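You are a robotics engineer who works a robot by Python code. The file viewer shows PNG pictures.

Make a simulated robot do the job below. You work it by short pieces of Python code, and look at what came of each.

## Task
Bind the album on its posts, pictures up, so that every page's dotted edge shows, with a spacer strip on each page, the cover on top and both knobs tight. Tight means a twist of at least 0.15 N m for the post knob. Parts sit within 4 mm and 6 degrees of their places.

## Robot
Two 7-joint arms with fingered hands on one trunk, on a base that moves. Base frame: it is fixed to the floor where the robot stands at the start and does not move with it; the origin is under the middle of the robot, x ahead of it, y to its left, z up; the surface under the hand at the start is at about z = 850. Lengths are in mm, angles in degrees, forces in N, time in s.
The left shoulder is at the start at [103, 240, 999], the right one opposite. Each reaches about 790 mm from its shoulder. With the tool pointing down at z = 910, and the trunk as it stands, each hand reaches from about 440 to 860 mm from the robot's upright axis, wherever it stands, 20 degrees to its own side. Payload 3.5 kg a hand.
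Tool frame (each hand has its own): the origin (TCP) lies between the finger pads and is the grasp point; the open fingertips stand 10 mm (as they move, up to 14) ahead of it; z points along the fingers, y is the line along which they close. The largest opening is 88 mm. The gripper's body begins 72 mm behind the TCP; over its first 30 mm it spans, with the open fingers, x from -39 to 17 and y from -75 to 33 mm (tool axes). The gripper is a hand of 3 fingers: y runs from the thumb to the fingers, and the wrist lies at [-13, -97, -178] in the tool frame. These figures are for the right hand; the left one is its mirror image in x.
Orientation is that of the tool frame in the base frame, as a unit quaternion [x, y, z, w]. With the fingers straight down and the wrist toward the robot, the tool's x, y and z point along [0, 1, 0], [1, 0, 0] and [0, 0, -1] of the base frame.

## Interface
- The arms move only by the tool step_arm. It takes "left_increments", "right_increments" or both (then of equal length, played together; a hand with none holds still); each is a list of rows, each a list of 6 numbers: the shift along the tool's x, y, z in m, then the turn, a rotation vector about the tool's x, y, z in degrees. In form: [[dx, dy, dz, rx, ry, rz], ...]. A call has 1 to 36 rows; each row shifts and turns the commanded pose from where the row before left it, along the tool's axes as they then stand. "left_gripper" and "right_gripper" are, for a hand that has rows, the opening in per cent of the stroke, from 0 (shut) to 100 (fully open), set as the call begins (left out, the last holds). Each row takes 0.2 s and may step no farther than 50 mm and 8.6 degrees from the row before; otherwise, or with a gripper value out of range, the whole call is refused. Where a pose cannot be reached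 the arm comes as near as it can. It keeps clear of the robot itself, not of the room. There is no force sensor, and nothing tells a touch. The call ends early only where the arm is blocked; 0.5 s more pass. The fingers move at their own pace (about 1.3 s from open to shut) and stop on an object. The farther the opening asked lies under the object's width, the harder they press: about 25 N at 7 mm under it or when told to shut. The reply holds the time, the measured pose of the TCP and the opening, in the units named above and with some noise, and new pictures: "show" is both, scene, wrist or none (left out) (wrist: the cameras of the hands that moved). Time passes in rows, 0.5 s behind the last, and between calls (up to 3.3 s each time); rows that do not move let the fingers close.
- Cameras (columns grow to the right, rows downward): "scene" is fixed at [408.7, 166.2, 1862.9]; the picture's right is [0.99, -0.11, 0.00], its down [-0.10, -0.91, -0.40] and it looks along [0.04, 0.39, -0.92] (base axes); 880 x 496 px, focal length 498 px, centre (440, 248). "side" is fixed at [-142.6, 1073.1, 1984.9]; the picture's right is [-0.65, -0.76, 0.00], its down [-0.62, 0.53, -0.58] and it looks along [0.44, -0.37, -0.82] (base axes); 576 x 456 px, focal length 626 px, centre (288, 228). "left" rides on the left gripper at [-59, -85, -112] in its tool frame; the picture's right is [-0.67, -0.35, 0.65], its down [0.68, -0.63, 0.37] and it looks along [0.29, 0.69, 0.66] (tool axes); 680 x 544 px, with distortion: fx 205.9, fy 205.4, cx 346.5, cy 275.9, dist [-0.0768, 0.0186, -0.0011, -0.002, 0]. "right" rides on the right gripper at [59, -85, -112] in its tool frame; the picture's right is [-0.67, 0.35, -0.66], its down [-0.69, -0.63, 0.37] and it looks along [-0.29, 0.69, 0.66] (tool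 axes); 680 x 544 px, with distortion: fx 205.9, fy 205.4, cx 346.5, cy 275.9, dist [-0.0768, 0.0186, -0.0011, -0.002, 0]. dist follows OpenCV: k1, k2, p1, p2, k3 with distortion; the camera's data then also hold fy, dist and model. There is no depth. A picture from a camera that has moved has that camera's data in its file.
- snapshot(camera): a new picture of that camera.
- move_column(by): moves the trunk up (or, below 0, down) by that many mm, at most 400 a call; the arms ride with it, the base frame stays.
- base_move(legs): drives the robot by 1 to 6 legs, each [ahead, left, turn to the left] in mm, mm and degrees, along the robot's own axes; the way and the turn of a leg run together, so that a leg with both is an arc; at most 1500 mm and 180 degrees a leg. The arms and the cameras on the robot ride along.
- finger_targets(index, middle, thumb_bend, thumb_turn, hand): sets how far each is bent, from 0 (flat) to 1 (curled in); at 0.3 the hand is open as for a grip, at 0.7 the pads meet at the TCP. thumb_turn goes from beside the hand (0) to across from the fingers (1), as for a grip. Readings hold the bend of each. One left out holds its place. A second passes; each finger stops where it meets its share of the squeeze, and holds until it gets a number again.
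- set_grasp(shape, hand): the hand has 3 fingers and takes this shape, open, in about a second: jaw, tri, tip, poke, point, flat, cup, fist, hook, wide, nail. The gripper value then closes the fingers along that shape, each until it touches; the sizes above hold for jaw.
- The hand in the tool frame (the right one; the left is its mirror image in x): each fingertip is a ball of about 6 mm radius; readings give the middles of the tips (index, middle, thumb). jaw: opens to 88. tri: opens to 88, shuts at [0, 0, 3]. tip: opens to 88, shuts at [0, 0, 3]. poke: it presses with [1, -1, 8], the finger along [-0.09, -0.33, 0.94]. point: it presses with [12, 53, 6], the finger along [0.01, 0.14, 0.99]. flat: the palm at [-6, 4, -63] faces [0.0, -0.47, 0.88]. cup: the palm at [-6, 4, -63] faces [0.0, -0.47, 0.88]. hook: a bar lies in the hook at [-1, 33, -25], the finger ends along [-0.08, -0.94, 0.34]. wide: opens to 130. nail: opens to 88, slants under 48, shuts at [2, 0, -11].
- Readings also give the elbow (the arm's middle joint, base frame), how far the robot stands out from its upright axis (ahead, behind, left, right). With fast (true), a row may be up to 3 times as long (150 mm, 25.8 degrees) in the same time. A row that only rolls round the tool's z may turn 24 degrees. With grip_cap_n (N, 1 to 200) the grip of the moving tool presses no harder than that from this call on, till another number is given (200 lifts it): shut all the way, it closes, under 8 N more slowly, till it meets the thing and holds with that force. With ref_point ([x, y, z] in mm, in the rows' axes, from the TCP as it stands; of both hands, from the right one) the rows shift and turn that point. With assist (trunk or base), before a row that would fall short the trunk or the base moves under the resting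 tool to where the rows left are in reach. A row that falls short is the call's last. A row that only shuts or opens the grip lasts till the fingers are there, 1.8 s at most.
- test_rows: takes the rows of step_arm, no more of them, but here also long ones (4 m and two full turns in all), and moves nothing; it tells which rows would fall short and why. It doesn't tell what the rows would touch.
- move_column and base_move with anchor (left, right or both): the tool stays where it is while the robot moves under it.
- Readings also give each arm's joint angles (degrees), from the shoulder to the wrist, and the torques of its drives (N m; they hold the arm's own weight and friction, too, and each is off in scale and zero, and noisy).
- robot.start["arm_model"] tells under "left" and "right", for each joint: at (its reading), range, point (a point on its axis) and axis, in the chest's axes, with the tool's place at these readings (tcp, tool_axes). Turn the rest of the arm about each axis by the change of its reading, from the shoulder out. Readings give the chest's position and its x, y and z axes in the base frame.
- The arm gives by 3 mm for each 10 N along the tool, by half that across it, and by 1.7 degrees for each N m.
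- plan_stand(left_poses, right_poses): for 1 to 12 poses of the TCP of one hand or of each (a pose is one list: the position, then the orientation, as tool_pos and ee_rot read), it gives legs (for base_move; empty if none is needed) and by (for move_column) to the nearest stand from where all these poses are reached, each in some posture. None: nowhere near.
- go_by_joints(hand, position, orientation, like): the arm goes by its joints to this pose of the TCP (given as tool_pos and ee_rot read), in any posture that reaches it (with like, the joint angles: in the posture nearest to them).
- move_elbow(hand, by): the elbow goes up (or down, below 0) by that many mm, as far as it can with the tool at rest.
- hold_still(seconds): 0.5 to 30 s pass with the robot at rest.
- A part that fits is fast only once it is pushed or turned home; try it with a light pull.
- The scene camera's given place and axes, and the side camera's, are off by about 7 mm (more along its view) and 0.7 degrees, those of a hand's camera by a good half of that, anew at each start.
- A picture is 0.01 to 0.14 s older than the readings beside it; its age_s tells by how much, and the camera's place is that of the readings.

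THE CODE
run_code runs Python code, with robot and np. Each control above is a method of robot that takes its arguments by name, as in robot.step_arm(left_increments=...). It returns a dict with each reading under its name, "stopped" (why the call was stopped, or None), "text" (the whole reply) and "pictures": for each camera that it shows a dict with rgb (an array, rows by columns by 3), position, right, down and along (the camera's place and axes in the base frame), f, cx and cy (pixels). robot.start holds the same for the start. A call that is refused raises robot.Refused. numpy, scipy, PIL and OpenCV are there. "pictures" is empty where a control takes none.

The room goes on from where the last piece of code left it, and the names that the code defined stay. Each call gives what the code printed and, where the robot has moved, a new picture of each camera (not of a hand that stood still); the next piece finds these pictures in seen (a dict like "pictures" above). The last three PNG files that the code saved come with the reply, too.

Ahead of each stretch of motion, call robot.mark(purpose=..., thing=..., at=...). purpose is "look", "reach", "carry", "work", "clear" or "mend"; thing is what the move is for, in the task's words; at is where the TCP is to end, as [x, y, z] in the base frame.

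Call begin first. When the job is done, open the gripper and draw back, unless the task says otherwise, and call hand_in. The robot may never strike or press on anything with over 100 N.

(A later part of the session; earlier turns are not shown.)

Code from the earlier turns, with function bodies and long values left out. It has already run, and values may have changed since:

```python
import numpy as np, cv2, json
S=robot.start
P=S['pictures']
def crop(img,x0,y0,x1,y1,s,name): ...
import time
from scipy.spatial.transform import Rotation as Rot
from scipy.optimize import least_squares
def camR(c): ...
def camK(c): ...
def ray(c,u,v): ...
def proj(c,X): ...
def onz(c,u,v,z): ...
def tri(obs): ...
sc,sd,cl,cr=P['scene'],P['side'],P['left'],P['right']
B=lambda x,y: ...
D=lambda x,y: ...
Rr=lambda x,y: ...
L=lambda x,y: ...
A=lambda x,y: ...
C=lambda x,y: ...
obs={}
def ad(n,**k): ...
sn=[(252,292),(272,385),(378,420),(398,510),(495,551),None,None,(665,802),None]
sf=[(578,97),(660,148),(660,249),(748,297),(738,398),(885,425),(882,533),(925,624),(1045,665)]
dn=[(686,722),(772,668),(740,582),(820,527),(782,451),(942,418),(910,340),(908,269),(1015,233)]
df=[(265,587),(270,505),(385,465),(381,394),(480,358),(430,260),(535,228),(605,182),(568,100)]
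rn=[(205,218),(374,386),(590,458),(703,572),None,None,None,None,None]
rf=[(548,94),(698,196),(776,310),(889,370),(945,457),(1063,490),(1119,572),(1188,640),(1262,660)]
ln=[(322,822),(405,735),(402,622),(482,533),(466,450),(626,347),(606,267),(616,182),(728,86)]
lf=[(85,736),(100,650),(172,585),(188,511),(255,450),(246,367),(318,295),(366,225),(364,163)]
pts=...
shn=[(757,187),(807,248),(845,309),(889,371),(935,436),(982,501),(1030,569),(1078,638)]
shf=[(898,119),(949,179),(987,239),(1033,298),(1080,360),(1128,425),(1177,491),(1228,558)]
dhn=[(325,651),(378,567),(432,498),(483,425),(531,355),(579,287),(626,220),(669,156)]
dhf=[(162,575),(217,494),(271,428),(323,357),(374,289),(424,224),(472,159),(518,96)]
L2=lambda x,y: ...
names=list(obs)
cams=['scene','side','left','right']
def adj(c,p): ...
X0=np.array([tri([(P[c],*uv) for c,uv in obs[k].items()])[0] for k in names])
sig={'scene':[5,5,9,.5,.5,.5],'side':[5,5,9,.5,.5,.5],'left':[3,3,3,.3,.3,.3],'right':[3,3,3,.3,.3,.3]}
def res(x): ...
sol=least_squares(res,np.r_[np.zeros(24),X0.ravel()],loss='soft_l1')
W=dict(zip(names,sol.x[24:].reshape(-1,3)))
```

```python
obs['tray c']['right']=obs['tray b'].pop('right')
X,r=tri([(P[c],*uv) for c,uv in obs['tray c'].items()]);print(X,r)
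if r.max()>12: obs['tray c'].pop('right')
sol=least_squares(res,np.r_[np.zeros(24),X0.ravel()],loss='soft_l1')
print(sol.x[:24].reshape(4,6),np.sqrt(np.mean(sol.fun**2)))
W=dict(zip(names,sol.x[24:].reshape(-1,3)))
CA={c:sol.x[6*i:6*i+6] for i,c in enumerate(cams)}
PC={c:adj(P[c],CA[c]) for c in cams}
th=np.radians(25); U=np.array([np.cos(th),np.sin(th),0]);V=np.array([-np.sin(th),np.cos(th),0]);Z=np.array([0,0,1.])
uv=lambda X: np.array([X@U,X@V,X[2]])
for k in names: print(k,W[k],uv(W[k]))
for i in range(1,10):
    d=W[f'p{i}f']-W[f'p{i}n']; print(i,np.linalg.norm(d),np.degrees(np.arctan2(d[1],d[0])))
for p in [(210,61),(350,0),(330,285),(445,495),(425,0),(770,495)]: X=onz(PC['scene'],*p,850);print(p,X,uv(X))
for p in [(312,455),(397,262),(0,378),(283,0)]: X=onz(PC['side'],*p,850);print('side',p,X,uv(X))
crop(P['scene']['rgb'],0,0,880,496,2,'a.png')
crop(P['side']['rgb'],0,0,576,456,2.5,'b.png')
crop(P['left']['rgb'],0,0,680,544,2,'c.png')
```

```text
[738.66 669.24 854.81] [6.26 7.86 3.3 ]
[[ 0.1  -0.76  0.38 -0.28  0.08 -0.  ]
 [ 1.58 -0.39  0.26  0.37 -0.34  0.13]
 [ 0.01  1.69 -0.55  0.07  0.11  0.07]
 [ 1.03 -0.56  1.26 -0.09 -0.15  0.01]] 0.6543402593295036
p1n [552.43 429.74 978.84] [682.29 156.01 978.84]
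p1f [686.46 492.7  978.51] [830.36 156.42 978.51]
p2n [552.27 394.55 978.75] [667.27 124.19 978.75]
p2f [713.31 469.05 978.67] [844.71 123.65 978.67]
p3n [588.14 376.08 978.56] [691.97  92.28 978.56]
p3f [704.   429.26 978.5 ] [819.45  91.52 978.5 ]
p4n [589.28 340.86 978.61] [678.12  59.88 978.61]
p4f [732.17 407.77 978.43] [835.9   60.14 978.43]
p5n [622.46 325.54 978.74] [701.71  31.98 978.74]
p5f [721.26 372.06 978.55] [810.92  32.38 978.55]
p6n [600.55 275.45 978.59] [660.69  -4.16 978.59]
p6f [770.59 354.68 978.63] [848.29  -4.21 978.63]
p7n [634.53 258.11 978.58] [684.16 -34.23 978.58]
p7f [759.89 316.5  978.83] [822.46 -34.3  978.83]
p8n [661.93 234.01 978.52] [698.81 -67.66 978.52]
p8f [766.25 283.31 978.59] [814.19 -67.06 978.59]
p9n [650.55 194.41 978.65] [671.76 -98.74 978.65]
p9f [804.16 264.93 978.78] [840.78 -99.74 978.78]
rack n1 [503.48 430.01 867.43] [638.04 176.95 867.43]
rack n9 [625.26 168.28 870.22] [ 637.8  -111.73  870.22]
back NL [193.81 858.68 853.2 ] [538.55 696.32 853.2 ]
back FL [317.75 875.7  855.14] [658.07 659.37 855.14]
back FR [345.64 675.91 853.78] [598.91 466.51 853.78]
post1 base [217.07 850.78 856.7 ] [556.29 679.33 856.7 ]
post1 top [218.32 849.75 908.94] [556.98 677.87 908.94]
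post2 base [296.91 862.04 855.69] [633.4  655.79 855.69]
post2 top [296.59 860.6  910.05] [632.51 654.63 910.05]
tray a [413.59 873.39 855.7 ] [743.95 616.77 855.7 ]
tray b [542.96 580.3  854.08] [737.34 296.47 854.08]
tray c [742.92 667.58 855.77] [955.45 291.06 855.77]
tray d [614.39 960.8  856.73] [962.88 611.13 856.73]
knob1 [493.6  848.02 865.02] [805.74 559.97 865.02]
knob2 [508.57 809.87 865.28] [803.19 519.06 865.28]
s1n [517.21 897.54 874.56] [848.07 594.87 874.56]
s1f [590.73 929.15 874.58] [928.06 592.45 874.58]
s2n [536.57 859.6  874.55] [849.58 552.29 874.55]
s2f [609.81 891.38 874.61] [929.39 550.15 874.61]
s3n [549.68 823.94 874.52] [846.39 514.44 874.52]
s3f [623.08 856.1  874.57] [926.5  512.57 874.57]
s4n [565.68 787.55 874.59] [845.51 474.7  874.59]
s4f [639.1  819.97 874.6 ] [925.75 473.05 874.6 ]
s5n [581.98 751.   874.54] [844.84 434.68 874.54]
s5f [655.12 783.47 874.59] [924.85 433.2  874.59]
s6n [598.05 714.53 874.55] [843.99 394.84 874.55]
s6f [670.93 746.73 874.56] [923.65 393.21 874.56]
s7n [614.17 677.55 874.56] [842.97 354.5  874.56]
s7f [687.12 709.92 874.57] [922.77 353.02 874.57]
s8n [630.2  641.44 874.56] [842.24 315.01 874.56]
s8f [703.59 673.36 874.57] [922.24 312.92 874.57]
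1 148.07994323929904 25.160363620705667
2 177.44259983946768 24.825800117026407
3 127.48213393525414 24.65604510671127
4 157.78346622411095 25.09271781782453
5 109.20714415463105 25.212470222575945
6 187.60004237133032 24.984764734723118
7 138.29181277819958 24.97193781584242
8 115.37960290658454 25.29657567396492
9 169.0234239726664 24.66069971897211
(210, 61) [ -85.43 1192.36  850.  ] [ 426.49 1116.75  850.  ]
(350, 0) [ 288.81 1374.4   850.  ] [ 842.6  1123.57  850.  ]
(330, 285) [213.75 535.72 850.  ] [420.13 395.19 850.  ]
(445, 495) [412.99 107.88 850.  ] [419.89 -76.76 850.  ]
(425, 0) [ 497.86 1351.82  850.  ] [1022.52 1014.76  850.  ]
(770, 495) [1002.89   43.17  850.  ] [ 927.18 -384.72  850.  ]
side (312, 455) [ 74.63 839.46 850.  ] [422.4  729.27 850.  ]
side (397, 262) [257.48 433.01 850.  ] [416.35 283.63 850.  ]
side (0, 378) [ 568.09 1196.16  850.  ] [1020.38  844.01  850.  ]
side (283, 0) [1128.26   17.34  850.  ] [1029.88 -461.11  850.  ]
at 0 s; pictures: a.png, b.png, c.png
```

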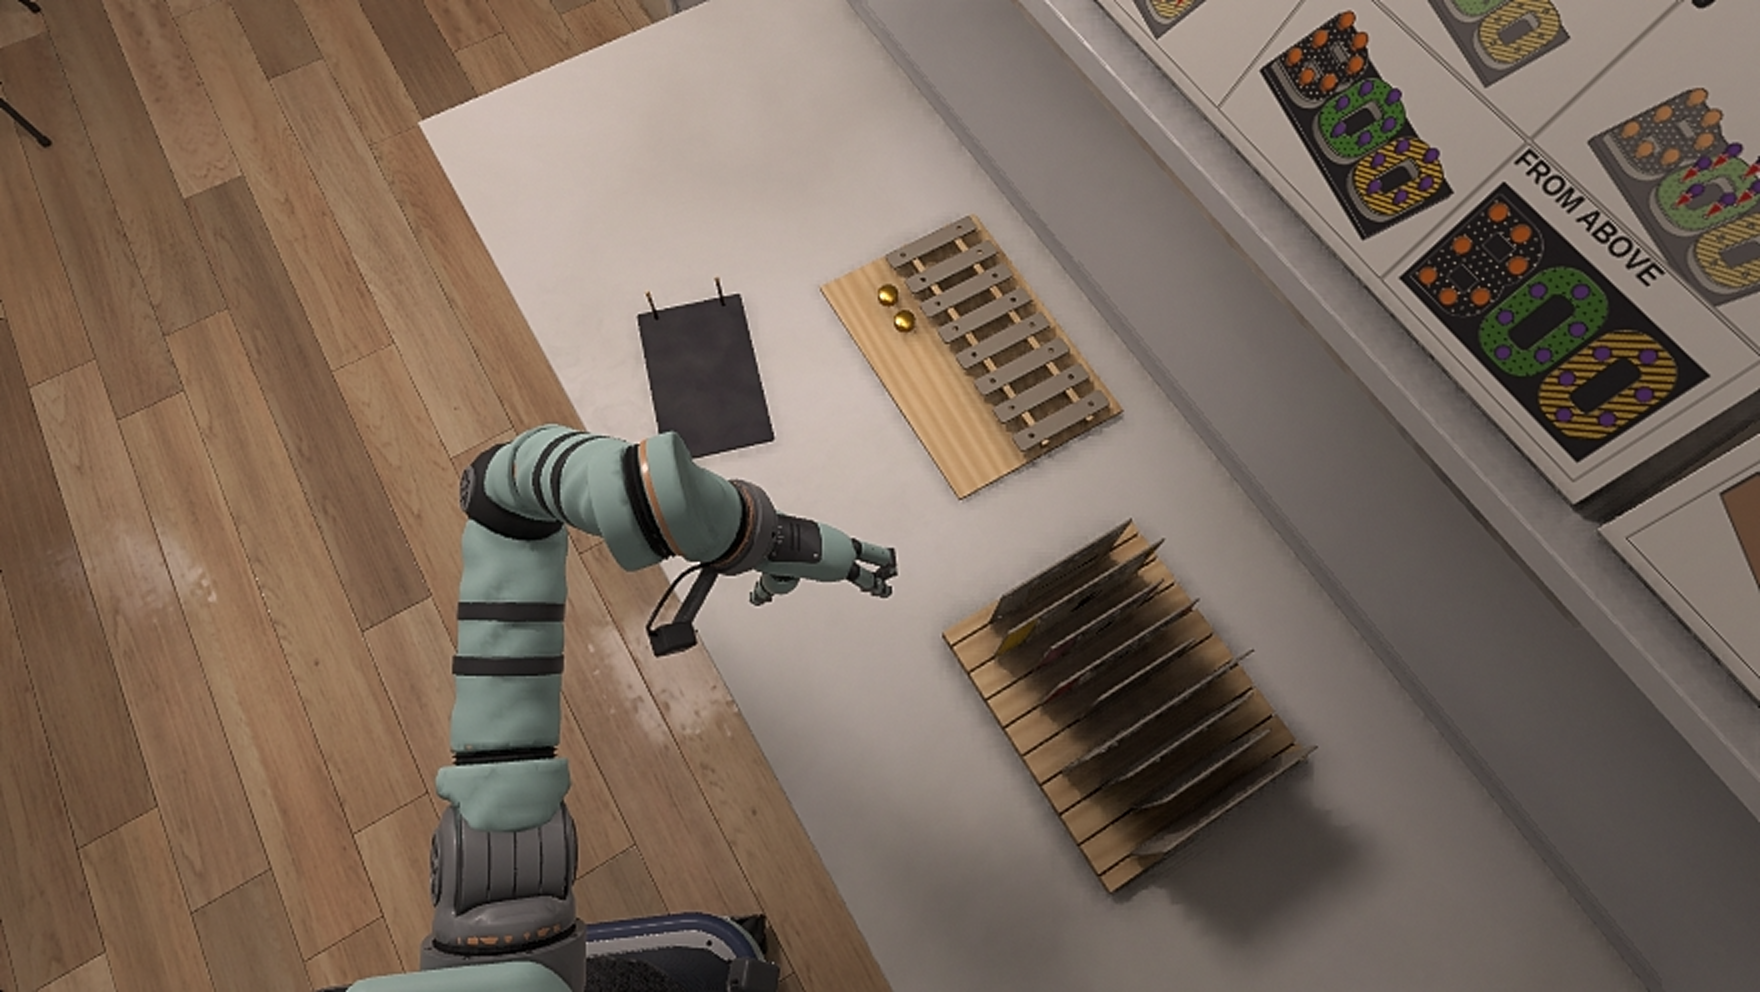

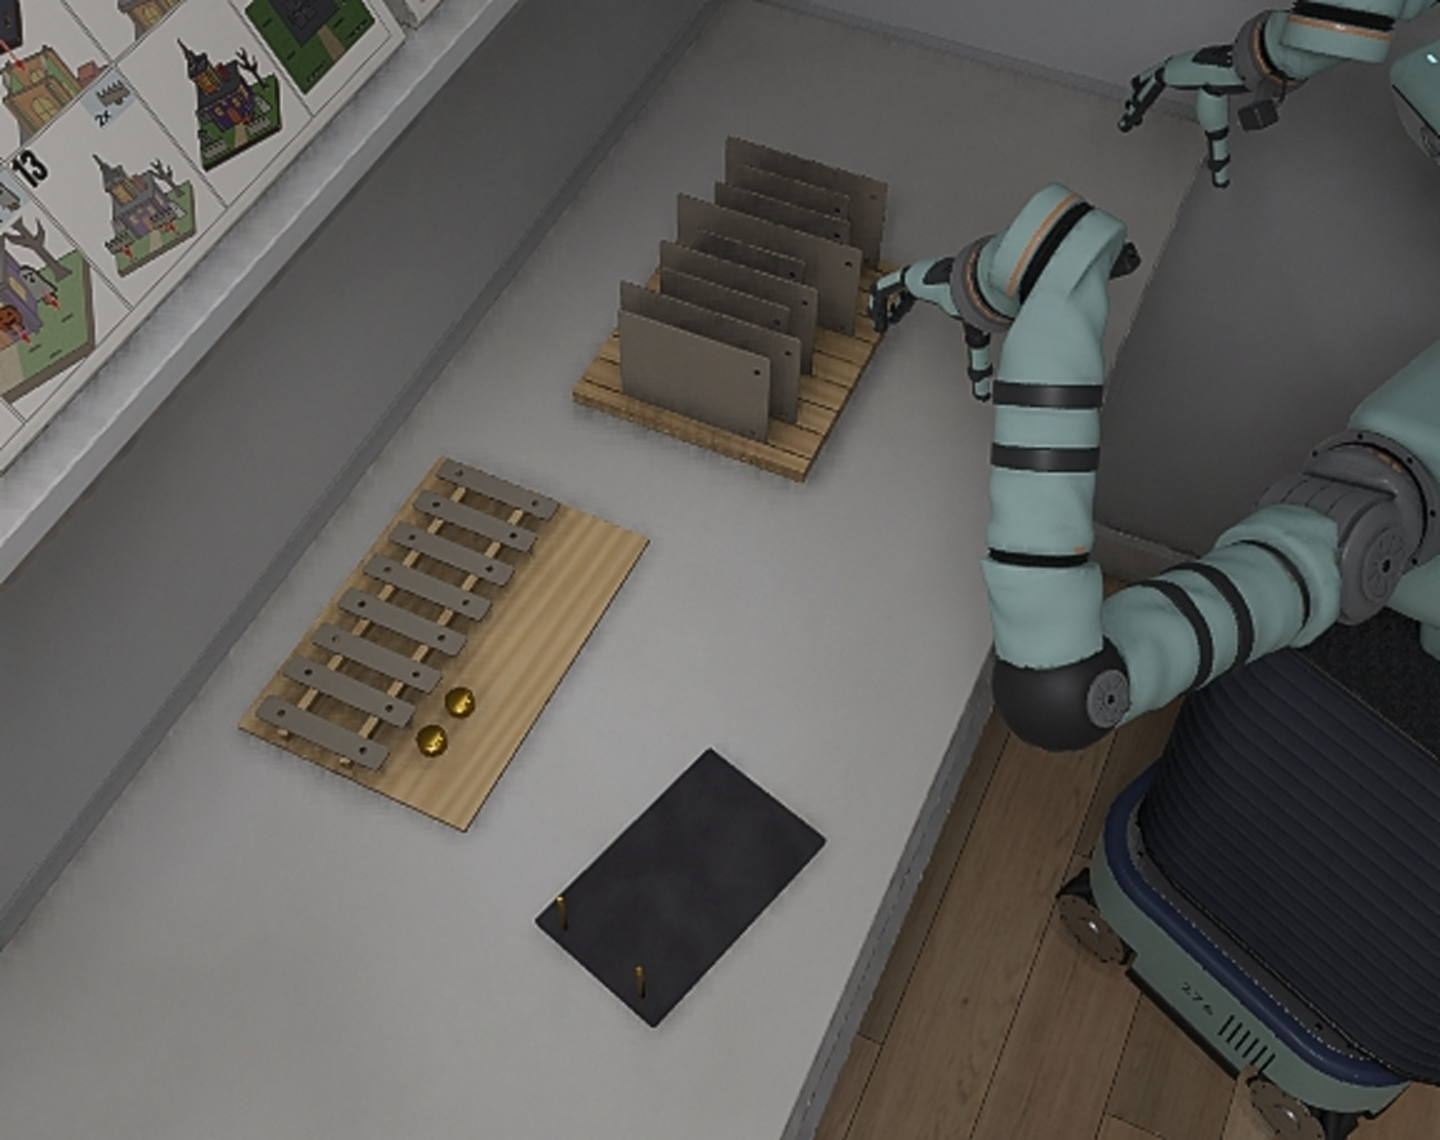

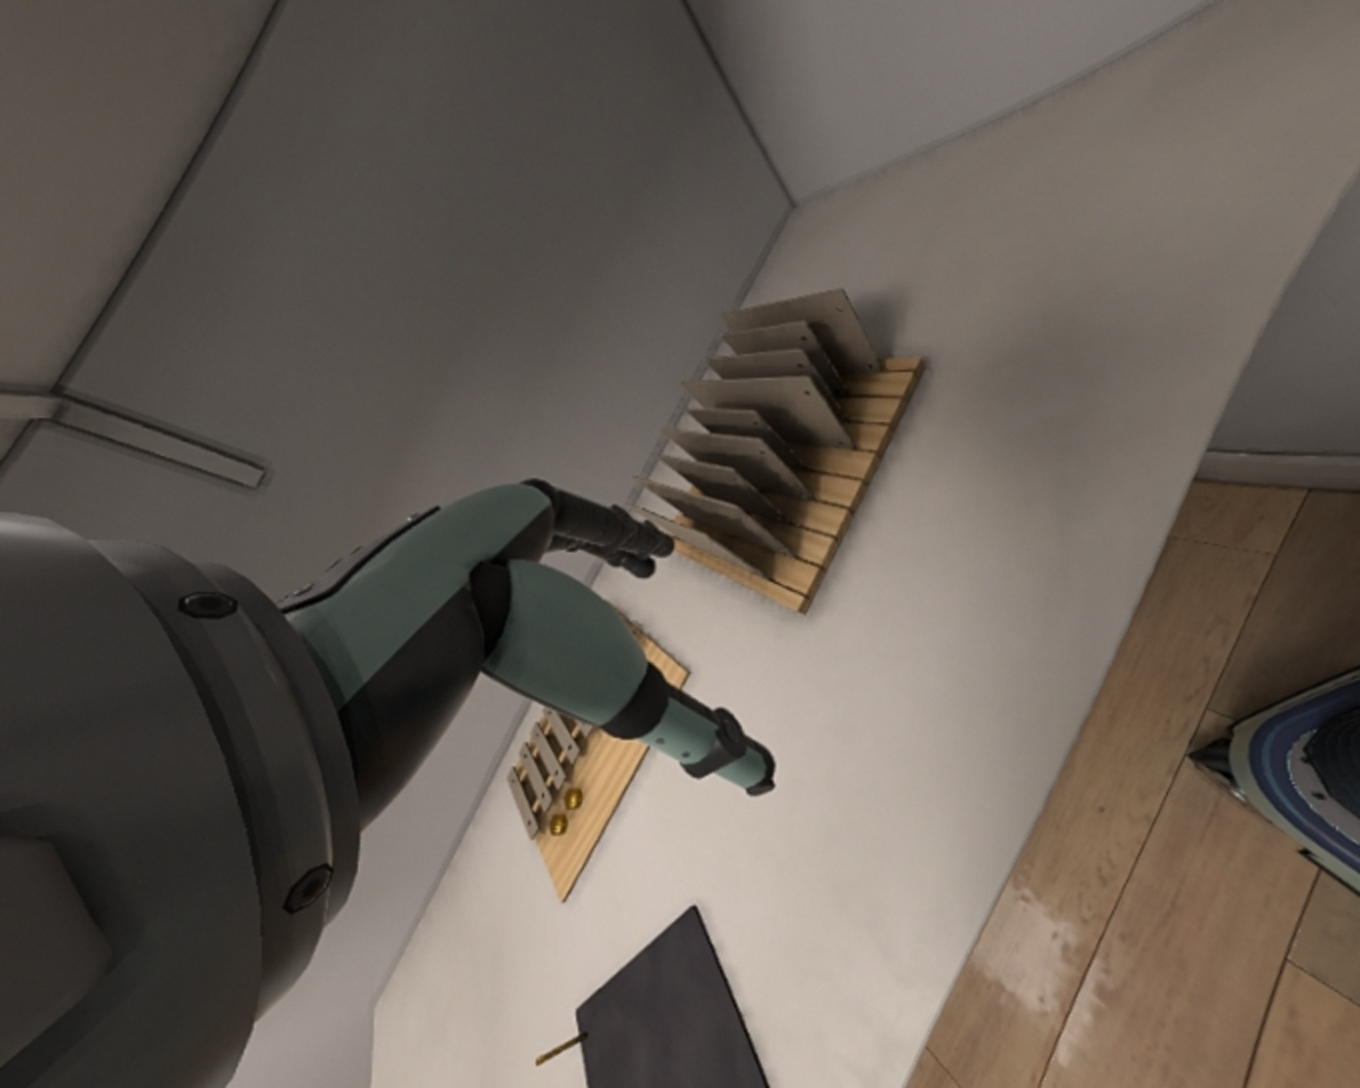

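```python
def uzline(c,px):
    o,d=ray(c,*px); return np.array([o@U,o[2]]),np.array([d@U,d[2]])
def uzx(a,b):
    t=np.linalg.solve(np.stack([a[1],-b[1]],1),b[0]-a[0]); return a[0]+a[1]*t[0]
print('shelf lower front',uzx(uzline(PC['scene'],(1017/2,0)),uzline(PC['side'],(0,582/2.5))))
print('shelf upper front',uzx(uzline(PC['scene'],(1045/2,0)),uzline(PC['side'],(0,545/2.5))))
for a,b in [((262/2,478/2),(474,88)),((55/2,405/2),(540,30))]:
    X,r=tri([(PC['left'],*a),(PC['right'],*b)]);print('bracket',uv(X),r)
X,r=tri([(PC['left'],1190/2,756/2),(PC['scene'],762/2,918/2),(PC['side'],1057/2.5,890/2.5)]);print('wheel',X,r)
for p in [(1095,860),(1120,810),(1140,940),(1380,1110)]:
    for z in (150,250): print(p,z,onz(PC['side'],p[0]/2.5,p[1]/2.5,z))
for p in [(700,912),(755,945)]:
    for z in (150,250): print(p,z,onz(PC['scene'],p[0]/2,p[1]/2,z))
AM=S['arm_model']
class Arm:
    def __init__(s,h):
        m=AM[h]; s.q0=np.array(m['at']);s.rng=np.array(m['range']);s.p=np.array(m['point']);s.a=np.array(m['axis']);s.a/=np.linalg.norm(s.a,axis=1)[:,None]
        s.tcp=np.array(m['tcp']); R=np.array(m['tool_axes']).T;u_,_,vt=np.linalg.svd(R);s.R=u_@vt
        s.K=[np.array([[0,-a[2],a[1]],[a[2],0,-a[0]],[-a[1],a[0],0]]) for a in s.a]; s.K2=[k@k for k in s.K]
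    def fk(s,q):
        R=np.eye(3);t=np.zeros(3);ps=[];ax=[]
        d=np.radians(q-s.q0)
        for i in range(7):
            ps.append(R@s.p[i]+t);ax.append(R@s.a[i])
            Ri=np.eye(3)+np.sin(d[i])*s.K[i]+(1-np.cos(d[i]))*s.K2[i]
            t=t+R@(s.p[i]-Ri@s.p[i]);R=R@Ri
        return R@s.tcp+t,R@s.R,np.array(ps),np.array(ax)
    def ik(s,p,R,q,it=60,mg=3):
        q=np.array(q,float); lo=s.rng[:,0]+mg;hi=s.rng[:,1]-mg
        for k in range(it):
            pp,RR,ps,ax=s.fk(q); e=np.r_[p-pp,200*Rot.from_matrix(R@RR.T).as_rotvec()]
            n=np.linalg.norm(e)
            if n<0.3:break
            J=np.r_[np.cross(ax,pp-ps).T,200*ax.T]
            if n>100:e=e*100/n
            act=np.ones(7,bool)
            for _ in range(3):
                Ja=J*act; dq=np.degrees(Ja.T@np.linalg.solve(Ja@Ja.T+200*np.eye(6),e))
                bad=((q<=lo)&(dq<0))|((q>=hi)&(dq>0))
                if not bad.any():break
                act&=~bad
            q=np.clip(q+dq,lo,hi)
        return q,n
ARM={h:Arm(h) for h in('left','right')}
Rc=np.array(S['chest axes']).T; pc=np.array(S['chest position'])
for h in ARM:
    p,R,ps,ax=ARM[h].fk(np.array(S[h+'_joint angles'])); print(h,Rc@p+pc,S[h+'_tool_pos'],'\n',ps@Rc.T+pc, '\n in tool',(ps-p)@R)
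print(S['text'])
```

```text
shelf lower front [ 817.31 1375.53]
shelf upper front [ 879.32 1318.6 ]
bracket [  90.5   121.78 1185.75] [0.54 0.54]
bracket [  95.26  123.02 1127.1 ] [6.83 6.83]
wheel [221.87 194.55  73.82] [2.37 4.88 2.6 ]
(1095, 860) 150 [205.99 163.67 150.  ]
(1095, 860) 250 [186.96 213.15 250.  ]
(1120, 810) 150 [232.1   86.15 150.  ]
(1120, 810) 250 [211.64 139.86 250.  ]
(1140, 940) 150 [ 98.45 202.19 150.  ]
(1140, 940) 250 [ 85.27 249.57 250.  ]
(1380, 1110) 150 [-217.01  150.35  150.  ]
(1380, 1110) 250 [-213.    200.56  250.  ]
(700, 912) 150 [128.8  210.18 150.  ]
(700, 912) 250 [145.15 207.66 250.  ]
(755, 945) 150 [212.63 152.97 150.  ]
(755, 945) 250 [224.09 153.79 250.  ]
left [ 382.81  404.6  1109.28] [385.1, 406.6, 1105.4] 
 [[ 106.01  172.58  998.26]
 [ 103.12  239.88  999.56]
 [ 106.36  328.9  1014.85]
 [ 130.4   531.86 1073.83]
 [ 184.53  512.27 1150.59]
 [ 285.44  417.35 1286.93]
 [ 318.72  417.33 1243.05]] 
 in tool [[-232.66 -276.64  110.06]
 [-165.36 -279.66  108.81]
 [ -76.33 -276.55   93.6 ]
 [ 126.73 -252.76   34.86]
 [ 107.31 -198.38  -41.76]
 [  12.71  -96.91 -177.91]
 [  12.72  -63.74 -133.93]]
right [ 421.76   75.66 1102.39] [425.2, 78.4, 1098.7] 
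 [[ 106.1  -173.42  998.22]
 [ 124.89 -229.46 1030.66]
 [ 181.72 -236.42 1100.55]
 [ 315.52 -223.98 1265.48]
 [ 330.79 -131.43 1285.37]
 [ 324.61   62.86 1280.06]
 [ 357.79   62.87 1236.2 ]] 
 in tool [[-248.64 -316.17  103.63]
 [-304.7  -297.41   71.21]
 [-311.73 -240.48    1.41]
 [-299.46 -106.41 -163.3 ]
 [-206.92  -90.97 -183.16]
 [ -12.63  -96.88 -177.83]
 [ -12.68  -63.77 -133.91]]
t: 0.0
left_tool_pos: [385.1, 406.6, 1105.4]
left_ee_rot: [0.708, 0.706, 0.0, 0.0]
left_opening: 87.7
left_shape: jaw
left_bend: [0.3, 0.3, 0.3, 0.97]
left_fingertips: [[-5.0, 48.8, 1.9], [8.1, 49.6, 3.3], [-0.6, -49.5, 1.0]]
left_joint angles: [-9.2, 99.8, 83.2, 110.1, 150.4, -131.3, 78.0]
left_joint torques: [2.41, 9.06, 4.16, -1.31, -0.2, 0.06, 0.08]
left_elbow: [132.4, 535.0, 1074.7]
right_tool_pos: [425.2, 78.4, 1098.7]
right_ee_rot: [0.707, 0.707, -0.001, 0.0]
right_opening: 87.6
right_shape: jaw
right_bend: [0.3, 0.3, 0.3, 0.97]
right_fingertips: [[3.7, 48.5, 2.0], [-9.3, 50.2, 2.8], [-0.3, -50.3, 1.1]]
right_joint angles: [158.4, 37.7, -83.3, 96.8, -111.3, 109.2, -122.8]
right_joint torques: [13.07, 7.38, 2.15, -1.7, -0.36, -0.24, 0.1]
right_elbow: [317.3, -223.4, 1262.4]
trunk travel left (down, up): [-100.0, 355.0]
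robot x, y, heading: [-3.2, -1.3, 0.1]
stands out: [489.0, 241.0, 600.0, 295.0]
chest position: [71.7, 1.4, 1009.8]
chest axes: [[0.9451, -0.0006, -0.3268], [0.0, 1.0, -0.0018], [0.3268, 0.0017, 0.9451]]
at 0 s; pictures: none, as the robot has not moved
```

```python
def onu(c,px,u):
    o,d=ray(c,*px); return o+d*(u-o@U)/(d@U)
for px in [(275/2,0),(60/2,385/2),(262/2,478/2)]: print('wall L',uv(onu(PC['left'],px,1025)))
for px in [(474,88),(540,25)]: print('wall R',uv(onu(PC['right'],px,1025)))
for z in (1300,1350,1400): print(z,uv(onz(PC['scene'],1017/2,0,z)))
T=lambda u,v,z: u*U+v*V+z*Z
def fr(z,y):
    z=z/np.linalg.norm(z);y=y-z*(y@z);y/=np.linalg.norm(y);return np.stack([np.cross(y,z),y,z],1)
def pose7(p,R): return [float(x) for x in p]+[float(x) for x in Rot.from_matrix(R).as_quat()]
pm=(W['post1 base']+W['post2 base'])/2; bb=W['post2 base']-W['post1 base'];bb[2]=0;bb/=np.linalg.norm(bb); aa=np.cross(bb,Z)
print(pm,aa,bb)
cs=lambda d:(np.cos(np.radians(d)),np.sin(np.radians(d)))
def albumpage(phi,z=900):
    c,s=cs(phi); return np.r_[pm[:2],z],fr(c*aa-s*bb,-Z)
def rackspine(i,phi):
    c,s=cs(phi); return W[f'p{i}n']+12*U-60*Z,fr(c*U-s*Z,V)
def striptray(i,sg,tilt=0):
    c,s=cs(tilt); return (W[f's{i}n']+W[f's{i}f'])/2,fr(-c*Z+s*U,sg*V)
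def stripalb(sg,tilt=0):
    c,s=cs(tilt); return np.r_[pm[:2],880],fr(-c*Z+s*bb,sg*aa)
def ps(l=None,r=None):
    k={}
    if l:k['left_poses']=[pose7(*x) for x in l]
    if r:k['right_poses']=[pose7(*x) for x in r]
    o=robot.plan_stand(**k); return o
print(ps(l=[albumpage(25)]))
print(ps(l=[albumpage(25),striptray(1,1),striptray(8,1),stripalb(1)]))
print(ps(l=[albumpage(25),striptray(1,-1),striptray(8,-1),stripalb(1)]))
print(ps(l=[albumpage(25),rackspine(9,25),rackspine(1,25)]))
print(ps(l=[rackspine(9,25),rackspine(1,25)]))
```

```text
wall L [1025.    -84.9  1403.41]
wall L [1025.    296.44 1400.15]
wall L [1025.    313.88 1272.35]
wall R [1025.   -357.93 1274.09]
wall R [1025.   -355.99 1399.16]
1300 [ 875.61  487.04 1300.  ]
1350 [ 837.02  441.87 1350.  ]
1400 [ 798.43  396.7  1400.  ]
[256.99 856.41 856.19] [ 0.14 -0.99  0.  ] [0.99 0.14 0.  ]
{'stopped': None, 'text': 'legs: [[-75.0, 450.0, 0.0]]\nby: 0.0', 'legs': [[-75.0, 450.0, 0.0]], 'by': 0.0, 'pictures': {}}
{'stopped': None, 'text': 'legs: [[0.0, 450.0, 0.0], [0.0, 0.0, -60.0]]\nby: 100.0', 'legs': [[0.0, 450.0, 0.0], [0.0, 0.0, -60.0]], 'by': 100.0, 'pictures': {}}
{'stopped': None, 'text': 'legs: [[-75.0, 600.0, 0.0], [0.0, 0.0, -60.0]]\nby: 0.0', 'legs': [[-75.0, 600.0, 0.0], [0.0, 0.0, -60.0]], 'by': 0.0, 'pictures': {}}
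{'stopped': None, 'text': 'legs: [[0.0, 450.0, 0.0], [0.0, 0.0, -60.0]]\nby: 0.0', 'legs': [[0.0, 450.0, 0.0], [0.0, 0.0, -60.0]], 'by': 0.0, 'pictures': {}}
{'stopped': None, 'text': 'legs: [[0.0, -75.0, 0.0]]\nby: 0.0', 'legs': [[0.0, -75.0, 0.0]], 'by': 0.0, 'pictures': {}}
at 0 s; pictures: scene, side
```

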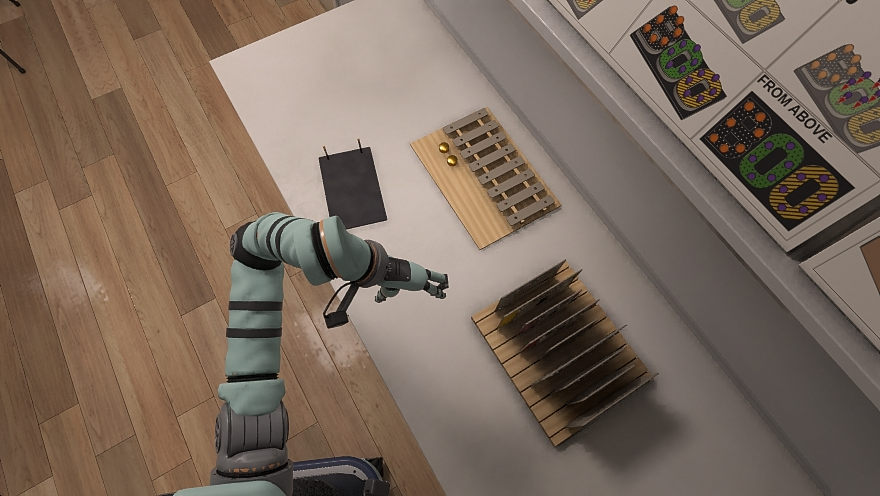

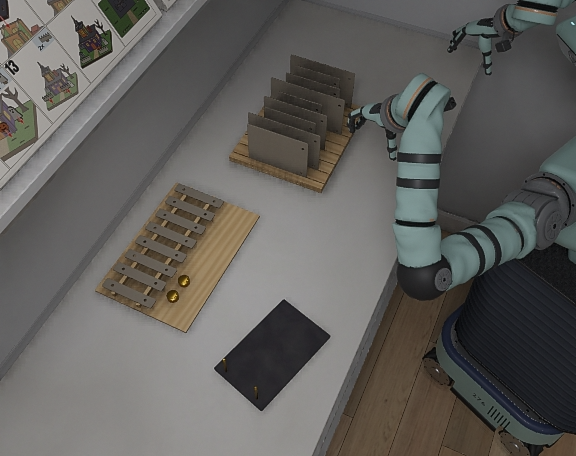

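```python
import os; print(os.cpu_count())
Rz=lambda d:Rot.from_euler('z',d,degrees=True).as_matrix()
def chest(u,v,hd,pitch=19.07,cx=75,cz=1009.8):
    Rb=Rz(25+hd); return T(u,v,0)+Rb@np.array([cx,2.7,cz]), Rb@Rot.from_euler('y',pitch,degrees=True).as_matrix()
# batched IK
def fkb(A,Q):
    n=len(Q);R=np.tile(np.eye(3),(n,1,1));t=np.zeros((n,3));ps=[];ax=[];d=np.radians(Q-A.q0)
    for i in range(7):
        ps.append(R@A.p[i]+t);ax.append(R@A.a[i])
        Ri=np.eye(3)+np.sin(d[:,i])[:,None,None]*A.K[i]+(1-np.cos(d[:,i]))[:,None,None]*A.K2[i]
        t=t+np.einsum('nij,nj->ni',R,A.p[i]-Ri@A.p[i]);R=R@Ri
    return R@A.tcp+t,R@A.R,np.stack(ps,1),np.stack(ax,1)
def ikb(A,p,R,Q,it=50,mg=3):
    lo=A.rng[:,0]+mg;hi=A.rng[:,1]-mg;Q=Q.copy()
    for k in range(it):
        pp,RR,ps,ax=fkb(A,Q); e=np.c_[p-pp,200*Rot.from_matrix(R@RR.transpose(0,2,1)).as_rotvec()]
        n=np.linalg.norm(e,axis=1); e=e*np.minimum(1,150/np.maximum(n,1e-9))[:,None]
        J=np.concatenate([np.cross(ax,pp[:,None]-ps),200*ax],2).transpose(0,2,1)
        act=np.ones(Q.shape,bool)
        for _ in range(2):
            Ja=J*act[:,None];dq=np.degrees(np.einsum('nji,nj->ni',Ja,np.linalg.solve(Ja@Ja.transpose(0,2,1)+300*np.eye(6),e[...,None])[...,0]))
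            act&=~(((Q<=lo)&(dq<0))|((Q>=hi)&(dq>0)))
        Q=np.clip(Q+dq,lo,hi)
    return Q,n
rng=np.random.default_rng(0)
def sols(h,ch,p,R,n=80):
    A=ARM[h];pc,Rc=ch
    Q,e=ikb(A,Rc.T@(p-pc),Rc.T@R,rng.uniform(A.rng[:,0],A.rng[:,1],(n,7)))
    Q=Q[e<1]
    if len(Q)==0:return Q,np.zeros(0),None
    pp,RR,ps,ax=fkb(A,Q); pw=ps@Rc.T+pc
    mg=np.minimum(Q-A.rng[:,0],A.rng[:,1]-Q).min(1)
    ok=np.ones(len(Q),bool)
    for j in (3,4): ok&=(pw[:,j,2]>930)|(pw[:,j]@U<340)
    return Q[ok],mg[ok],pw[ok]
def best(h,ch,pr):
    Q,mg,pw=sols(h,ch,*pr)
    if len(Q)==0:return None
    i=mg.argmax();return Q[i].round(),round(mg[i]),uv(pw[i,3]).round()
t0=time.time()
ch=chest(180,407,-85)
for nm,pr in dict(alb=albumpage(25),r9=rackspine(9,25),r1=rackspine(1,25),s1=striptray(1,1),s8=striptray(8,1),s1m=striptray(1,-1),s8m=striptray(8,-1),sa=stripalb(1),sam=stripalb(-1)).items():
    print(nm,best('left',ch,pr))
print(time.time()-t0)
```

```text
2
alb None
r9 (array([123.,  -3., 126.,  76., -20.,  92., -33.]), 20, array([ 325.,    8., 1046.]))
r1 (array([  -9.,  136.,    7.,  134., -141.,  149.,    8.]), 10, array([ 647.,  224., 1185.]))
s1 (array([ 110.,   97.,  108.,   77., -117.,  -57.,   54.]), 39, array([ 715.,  262., 1094.]))
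s8 (array([ 94.,  52., 102.,  91., -89., -93.,  81.]), 45, array([ 629.,   69., 1002.]))
s1m None
s8m (array([127.,  87., 102.,  80.,  41., 128.,  -7.]), 36, array([ 697.,  214., 1122.]))
sa (array([ 105.,  139.,  101.,   71.,  -65., -151., -146.]), 8, array([ 656.,  472., 1092.]))
sam (array([ 99., 112.,  99., 126., -49., -73., -48.]), 18, array([ 710.,  341., 1102.]))
0.4776644706726074
at 0 s; pictures: none, as the robot has not moved
```

```python
def cur(o,h): return np.array(o[h+'_tool_pos'],float),Rot.from_quat(o[h+'_ee_rot']).as_matrix()
def row(a,b):
    return list(a[1].T@(b[0]-a[0])/1000)+list(np.degrees(Rot.from_matrix(a[1].T@b[1]).as_rotvec()))
a=cur(S,'left')
for x in (700,740,780,820,860,900):
    b=(np.array([x,340,875.]),fr(-Z,np.array([0,1.,0])))
    o=robot.test_rows(left_increments=[row(a,b)]); print(x,o['text']); print('   ',ps(l=[b])['text'].replace('\n',' '))
print(o.keys())
crop(P['right']['rgb'],0,280,400,544,3,'a.png')
```

```text
700 left hand would fall short: row 1 (row 1: joint 2 at its end (1 is at the shoulder); short by 97.0 mm and 22.0 degrees; another posture of the arm reaches the last pose; with assist the robot looks for a place from which the rows are in reach)
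left fingertips at the last pose, as now bent (base frame): [[705.0, 389.0, 875.0], [691.0, 390.0, 874.0], [700.0, 290.0, 876.0]]
    legs: [[150.0, -75.0, 0.0]] by: 0.0
740 left hand would fall short: row 1 (row 1: joint 2 at its end (1 is at the shoulder); short by 130.0 mm and 28.0 degrees; the last pose is in reach with the trunk moved by -50.0 mm; with assist the robot looks for a place from which the rows are in reach)
left fingertips at the last pose, as now bent (base frame): [[745.0, 389.0, 875.0], [731.0, 390.0, 874.0], [740.0, 290.0, 876.0]]
    legs: [[150.0, -75.0, 0.0]] by: -100.0
780 left hand would fall short: row 1 (row 1: the arm is stretched; short by 42.0 mm and 8.0 degrees; no clear posture reaches the last pose from here; it does with the base 100.0 mm ahead and 0.0 to the left; with assist the robot looks for a place from which the rows are in reach)
left fingertips at the last pose, as now bent (base frame): [[785.0, 389.0, 875.0], [771.0, 390.0, 874.0], [780.0, 290.0, 876.0]]
    legs: [[150.0, -75.0, 0.0], [0.0, 0.0, -15.0]] by: 0.0
820 left hand would fall short: row 1 (row 1: the arm is stretched; short by 78.0 mm and 14.0 degrees; no clear posture reaches the last pose from here; it does with the base 200.0 mm ahead and 0.0 to the left; with assist the robot looks for a place from which the rows are in reach)
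left fingertips at the last pose, as now bent (base frame): [[825.0, 389.0, 875.0], [811.0, 390.0, 874.0], [820.0, 290.0, 876.0]]
    legs: [[150.0, -75.0, 0.0], [0.0, 0.0, -30.0]] by: 0.0
860 left hand would fall short: row 1 (row 1: the arm is stretched; short by 114.0 mm and 19.0 degrees; no clear posture reaches the last pose from here; it does with the base 200.0 mm ahead and 0.0 to the left; with assist the robot looks for a place from which the rows are in reach)
left fingertips at the last pose, as now bent (base frame): [[865.0, 389.0, 875.0], [851.0, 390.0, 874.0], [860.0, 290.0, 876.0]]
    legs: [[150.0, 75.0, 0.0], [0.0, 0.0, -60.0]] by: 0.0
900 left hand would fall short: row 1 (row 1: the arm is stretched; short by 151.0 mm and 24.0 degrees; no clear posture reaches the last pose from here; it does with the base 300.0 mm ahead and 0.0 to the left; with assist the robot looks for a place from which the rows are in reach)
left fingertips at the last pose, as now bent (base frame): [[905.0, 390.0, 875.0], [891.0, 391.0, 874.0], [900.0, 291.0, 876.0]]
    legs: [[150.0, 150.0, 0.0], [0.0, 0.0, -60.0]] by: 0.0
dict_keys(['stopped', 'text', 'left hand would fall short', 'left fingertips at the last pose, as now bent (base frame)', 'pictures'])
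at 0 s; pictures: scene, side, a.png
```

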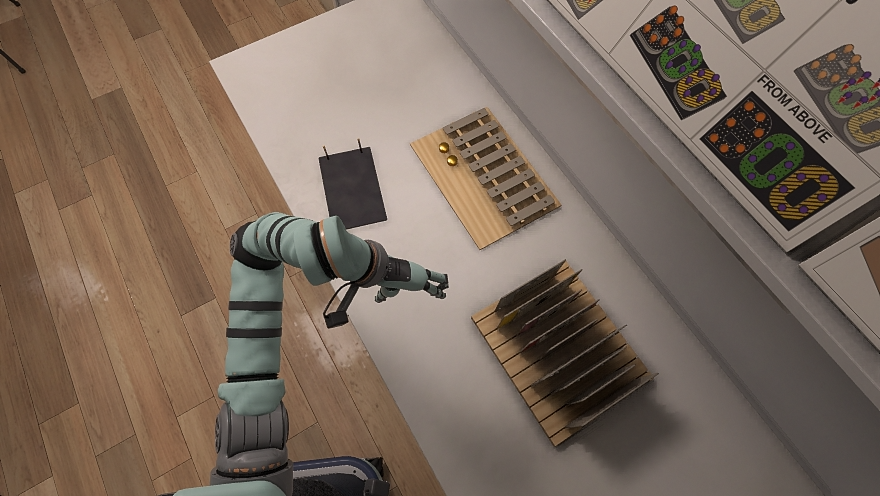

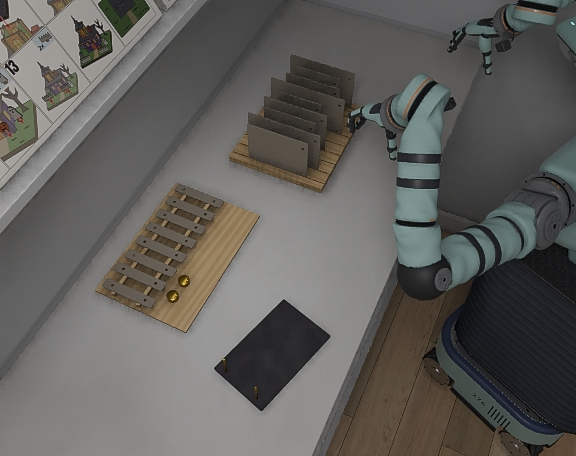

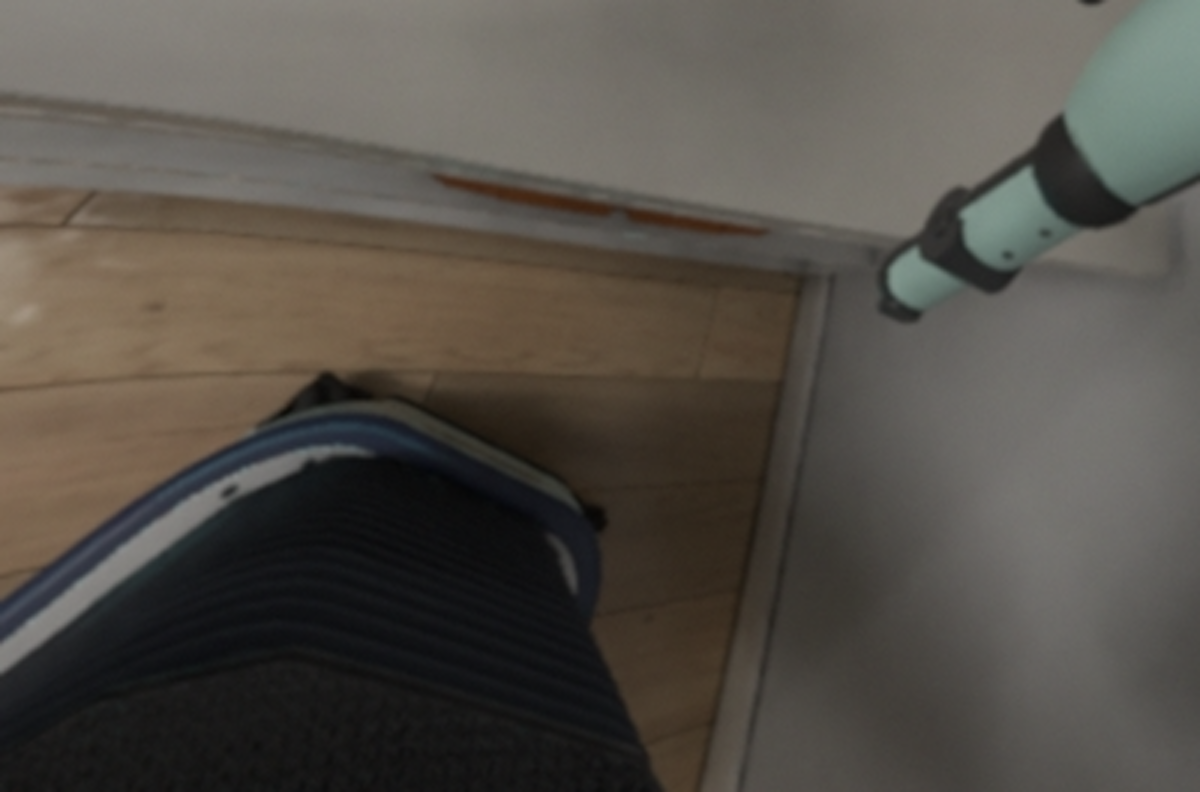

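```python
R3=lambda x,y:(x/3,280+y/3)
for p in [(0,188),(400,228),(800,275)]: print('floor line',uv(onz(PC['right'],*R3(*p),0)))
for p in [(312,455),(322,455),(397,262),(399,275)]: print('side',p,uv(onz(PC['side'],*p,0)),uv(onz(PC['side'],*p,850)))
X,r=tri([(PC['left'],1190/2,756/2),(PC['scene'],762/2,918/2),(PC['side'],1057/2.5,890/2.5),(PC['right'],*R3(328,373))]);print('wheel',X,r)
X,r=tri([(PC['left'],1319/2,795/2),(PC['scene'],709/2,944/2),(PC['right'],*R3(230,491))]);print('screw',X,r)
zz=X[2]
for p in [(0,605),(150,495),(250,435),(330,412),(400,420),(480,460),(580,510),(598,570)]: print(onz(PC['right'],*R3(*p),zz))
print('wheel r',onz(PC['right'],*R3(605,515),74))
crop(P['left']['rgb'],560,300,680,470,8,'a.png')
crop(P['side']['rgb'],380,130,576,456,4,'b.png')
```

```text
floor line [458.51 391.81   0.  ]
floor line [450.01  89.     0.  ]
floor line [ 454.9  -482.65    0.  ]
side (312, 455) [496.84 502.73   0.  ] [422.4  729.27 850.  ]
side (322, 455) [468.7  489.93   0.  ] [406.32 721.95 850.  ]
side (397, 262) [ 486.25 -276.68    0.  ] [416.35 283.63 850.  ]
side (399, 275) [ 461.16 -225.77    0.  ] [402.01 312.74 850.  ]
wheel [222.91 193.31  69.66] [2.43 5.67 2.16 3.38]
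screw [158.43 162.7  243.95] [1.08 2.68 1.63]
[ 94.11 206.48 243.95]
[147.45 202.42 243.95]
[191.03 187.84 243.95]
[221.52 155.45 243.95]
[236.29 103.34 243.95]
[235.81  16.33 243.95]
[ 235.26 -102.94  243.95]
[ 199.87 -158.83  243.95]
wheel r [ 222.63 -176.66   74.  ]
at 0 s; pictures: a.png, b.png
```

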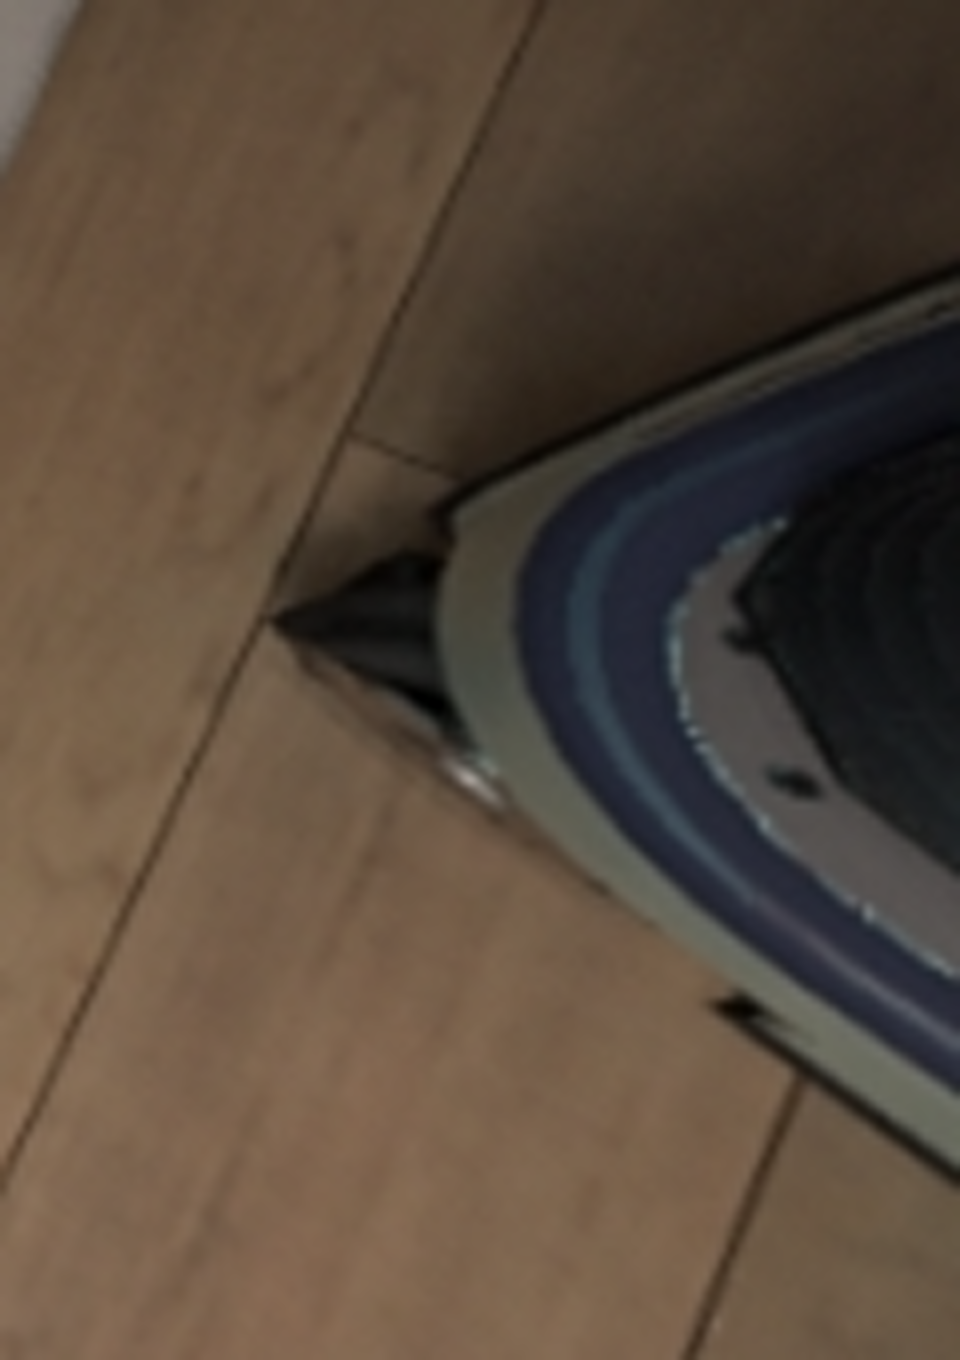

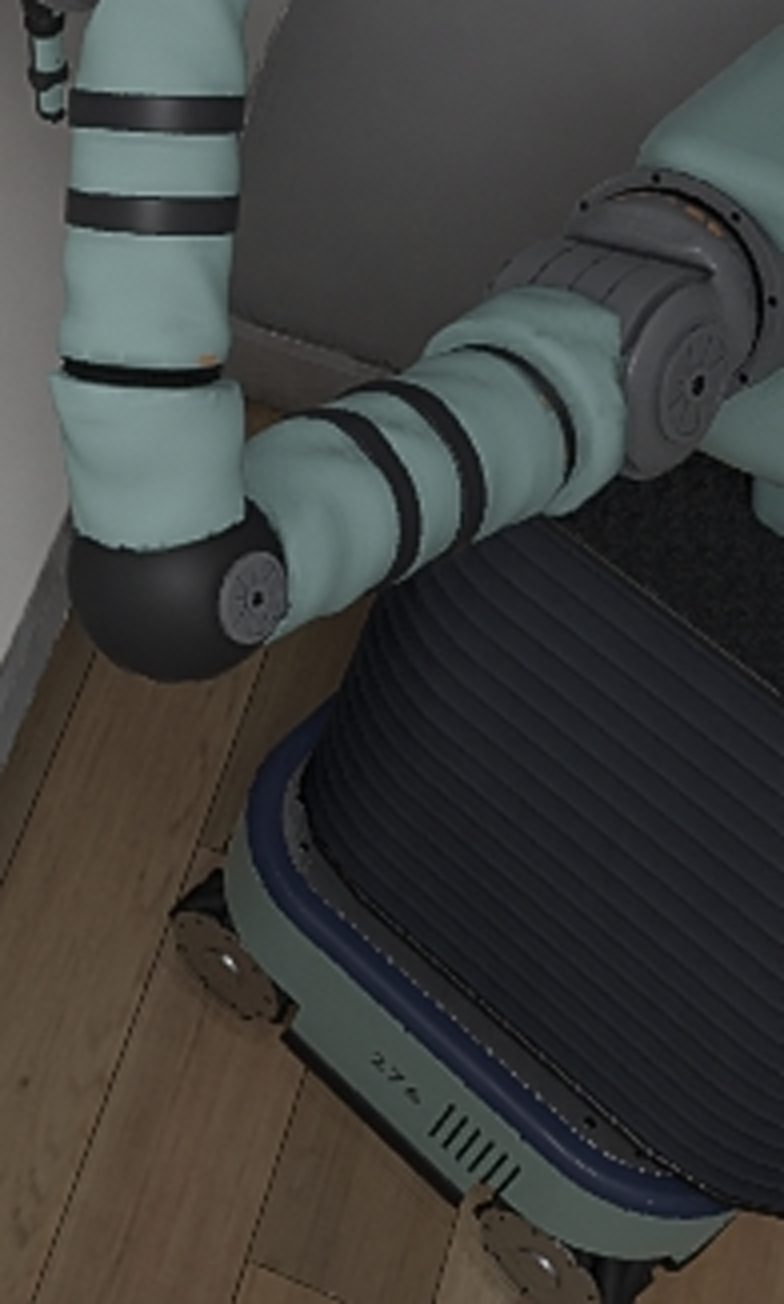

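```python
PL={i:np.linalg.norm(W[f'p{i}f']-W[f'p{i}n']) for i in range(1,10)}
def mul(a,b): return a[0]+a[1]@b[0],a[1]@b[1]
def inv(a): return -a[1].T@a[0],a[1].T
E1,E2,E3=np.eye(3)
def page_rack(i): return W[f'p{i}n']-60*Z,np.stack([U,Z,-V],1)
def gripR(L,phi=55):
    c,s=cs(phi); return np.array([L/2,47,0.]),fr(c*E1-s*E2,-E3)
def gripL(g=60,psi=55):
    c,s=cs(psi); return np.array([g,-46,0.]),fr(s*E1+c*E2,-E3)
def page_alb(z): return np.r_[pm[:2],z]-12*aa,np.stack([aa,bb,Z],1)
def support(hd):
    c,s=cs(abs(hd)); return max(226*c+195*s,241*c+110*s)
t0=time.time()
for hd in (-10,-20,-30):
  for v in (280,340,400):
    u=425-support(hd); ch=chest(u,v,hd); out={}
    for nm,pr in dict(a45=mul(page_alb(900),gripL(60,45)),a60=mul(page_alb(900),gripL(60,60)),s1=striptray(1,-1),s8=striptray(8,-1),sa=stripalb(1),s1p=striptray(1,1),s8p=striptray(8,1),sap=stripalb(-1)).items():
        b=best('left',ch,pr); out[nm]=None if b is None else (b[1],int(b[0][3]))
    for nm,pr in dict(r1=mul(page_rack(1),gripR(PL[1])),r9=mul(page_rack(9),gripR(PL[9]))).items():
        b=best('right',ch,pr); out[nm]=None if b is None else (b[1],int(b[0][3]))
    print(hd,round(u),v,out)
print(time.time()-t0)
```

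```text
-10 169 280 {'a45': (18, 126), 'a60': (26, 118), 's1': None, 's8': (47, 49), 'sa': (38, 102), 's1p': (34, 61), 's8p': None, 'sap': (4, 138), 'r1': (44, 100), 'r9': (60, 84)}
-10 169 340 {'a45': (6, 138), 'a60': (14, 130), 's1': (32, 34), 's8': (39, 41), 'sa': (27, 115), 's1p': (33, 60), 's8p': None, 'sap': (3, 140), 'r1': (44, 100), 'r9': (69, 73)}
-10 169 400 {'a45': None, 'a60': (5, 139), 's1': (42, 44), 's8': (20, 22), 'sa': (27, 117), 's1p': (34, 56), 's8p': None, 'sap': (4, 140), 'r1': (46, 98), 'r9': (57, 59)}
-20 146 280 {'a45': (22, 122), 'a60': (30, 113), 's1': None, 's8': (54, 56), 'sa': (34, 101), 's1p': (43, 65), 's8p': (31, 42), 'sap': (5, 138), 'r1': (57, 81), 'r9': (63, 65)}
-20 146 340 {'a45': (12, 132), 'a60': (19, 125), 's1': (33, 35), 's8': (50, 52), 'sa': (32, 112), 's1p': (35, 66), 's8p': None, 'sap': None, 'r1': (63, 81), 'r9': (50, 52)}
-20 146 400 {'a45': None, 'a60': (8, 136), 's1': (45, 47), 's8': (41, 43), 'sa': (27, 117), 's1p': (32, 63), 's8p': None, 'sap': None, 'r1': (65, 79), 'r9': (24, 26)}
-30 132 280 {'a45': (29, 115), 'a60': (26, 107), 's1': None, 's8': (61, 63), 'sa': (35, 95), 's1p': (53, 69), 's8p': (30, 57), 'sap': (6, 138), 'r1': (44, 58), 'r9': (31, 33)}
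-30 132 340 {'a45': (19, 125), 'a60': (23, 121), 's1': (33, 35), 's8': (59, 61), 'sa': (36, 107), 's1p': (45, 71), 's8p': (29, 43), 'sap': None, 'r1': (45, 58), 'r9': None}
-30 132 400 {'a45': (7, 137), 'a60': (14, 130), 's1': (47, 49), 's8': (54, 56), 'sa': (28, 116), 's1p': (40, 70), 's8p': None, 'sap': None, 'r1': (48, 56), 'r9': None}
4.616056680679321
at 0 s; pictures: none, as the robot has not moved
```

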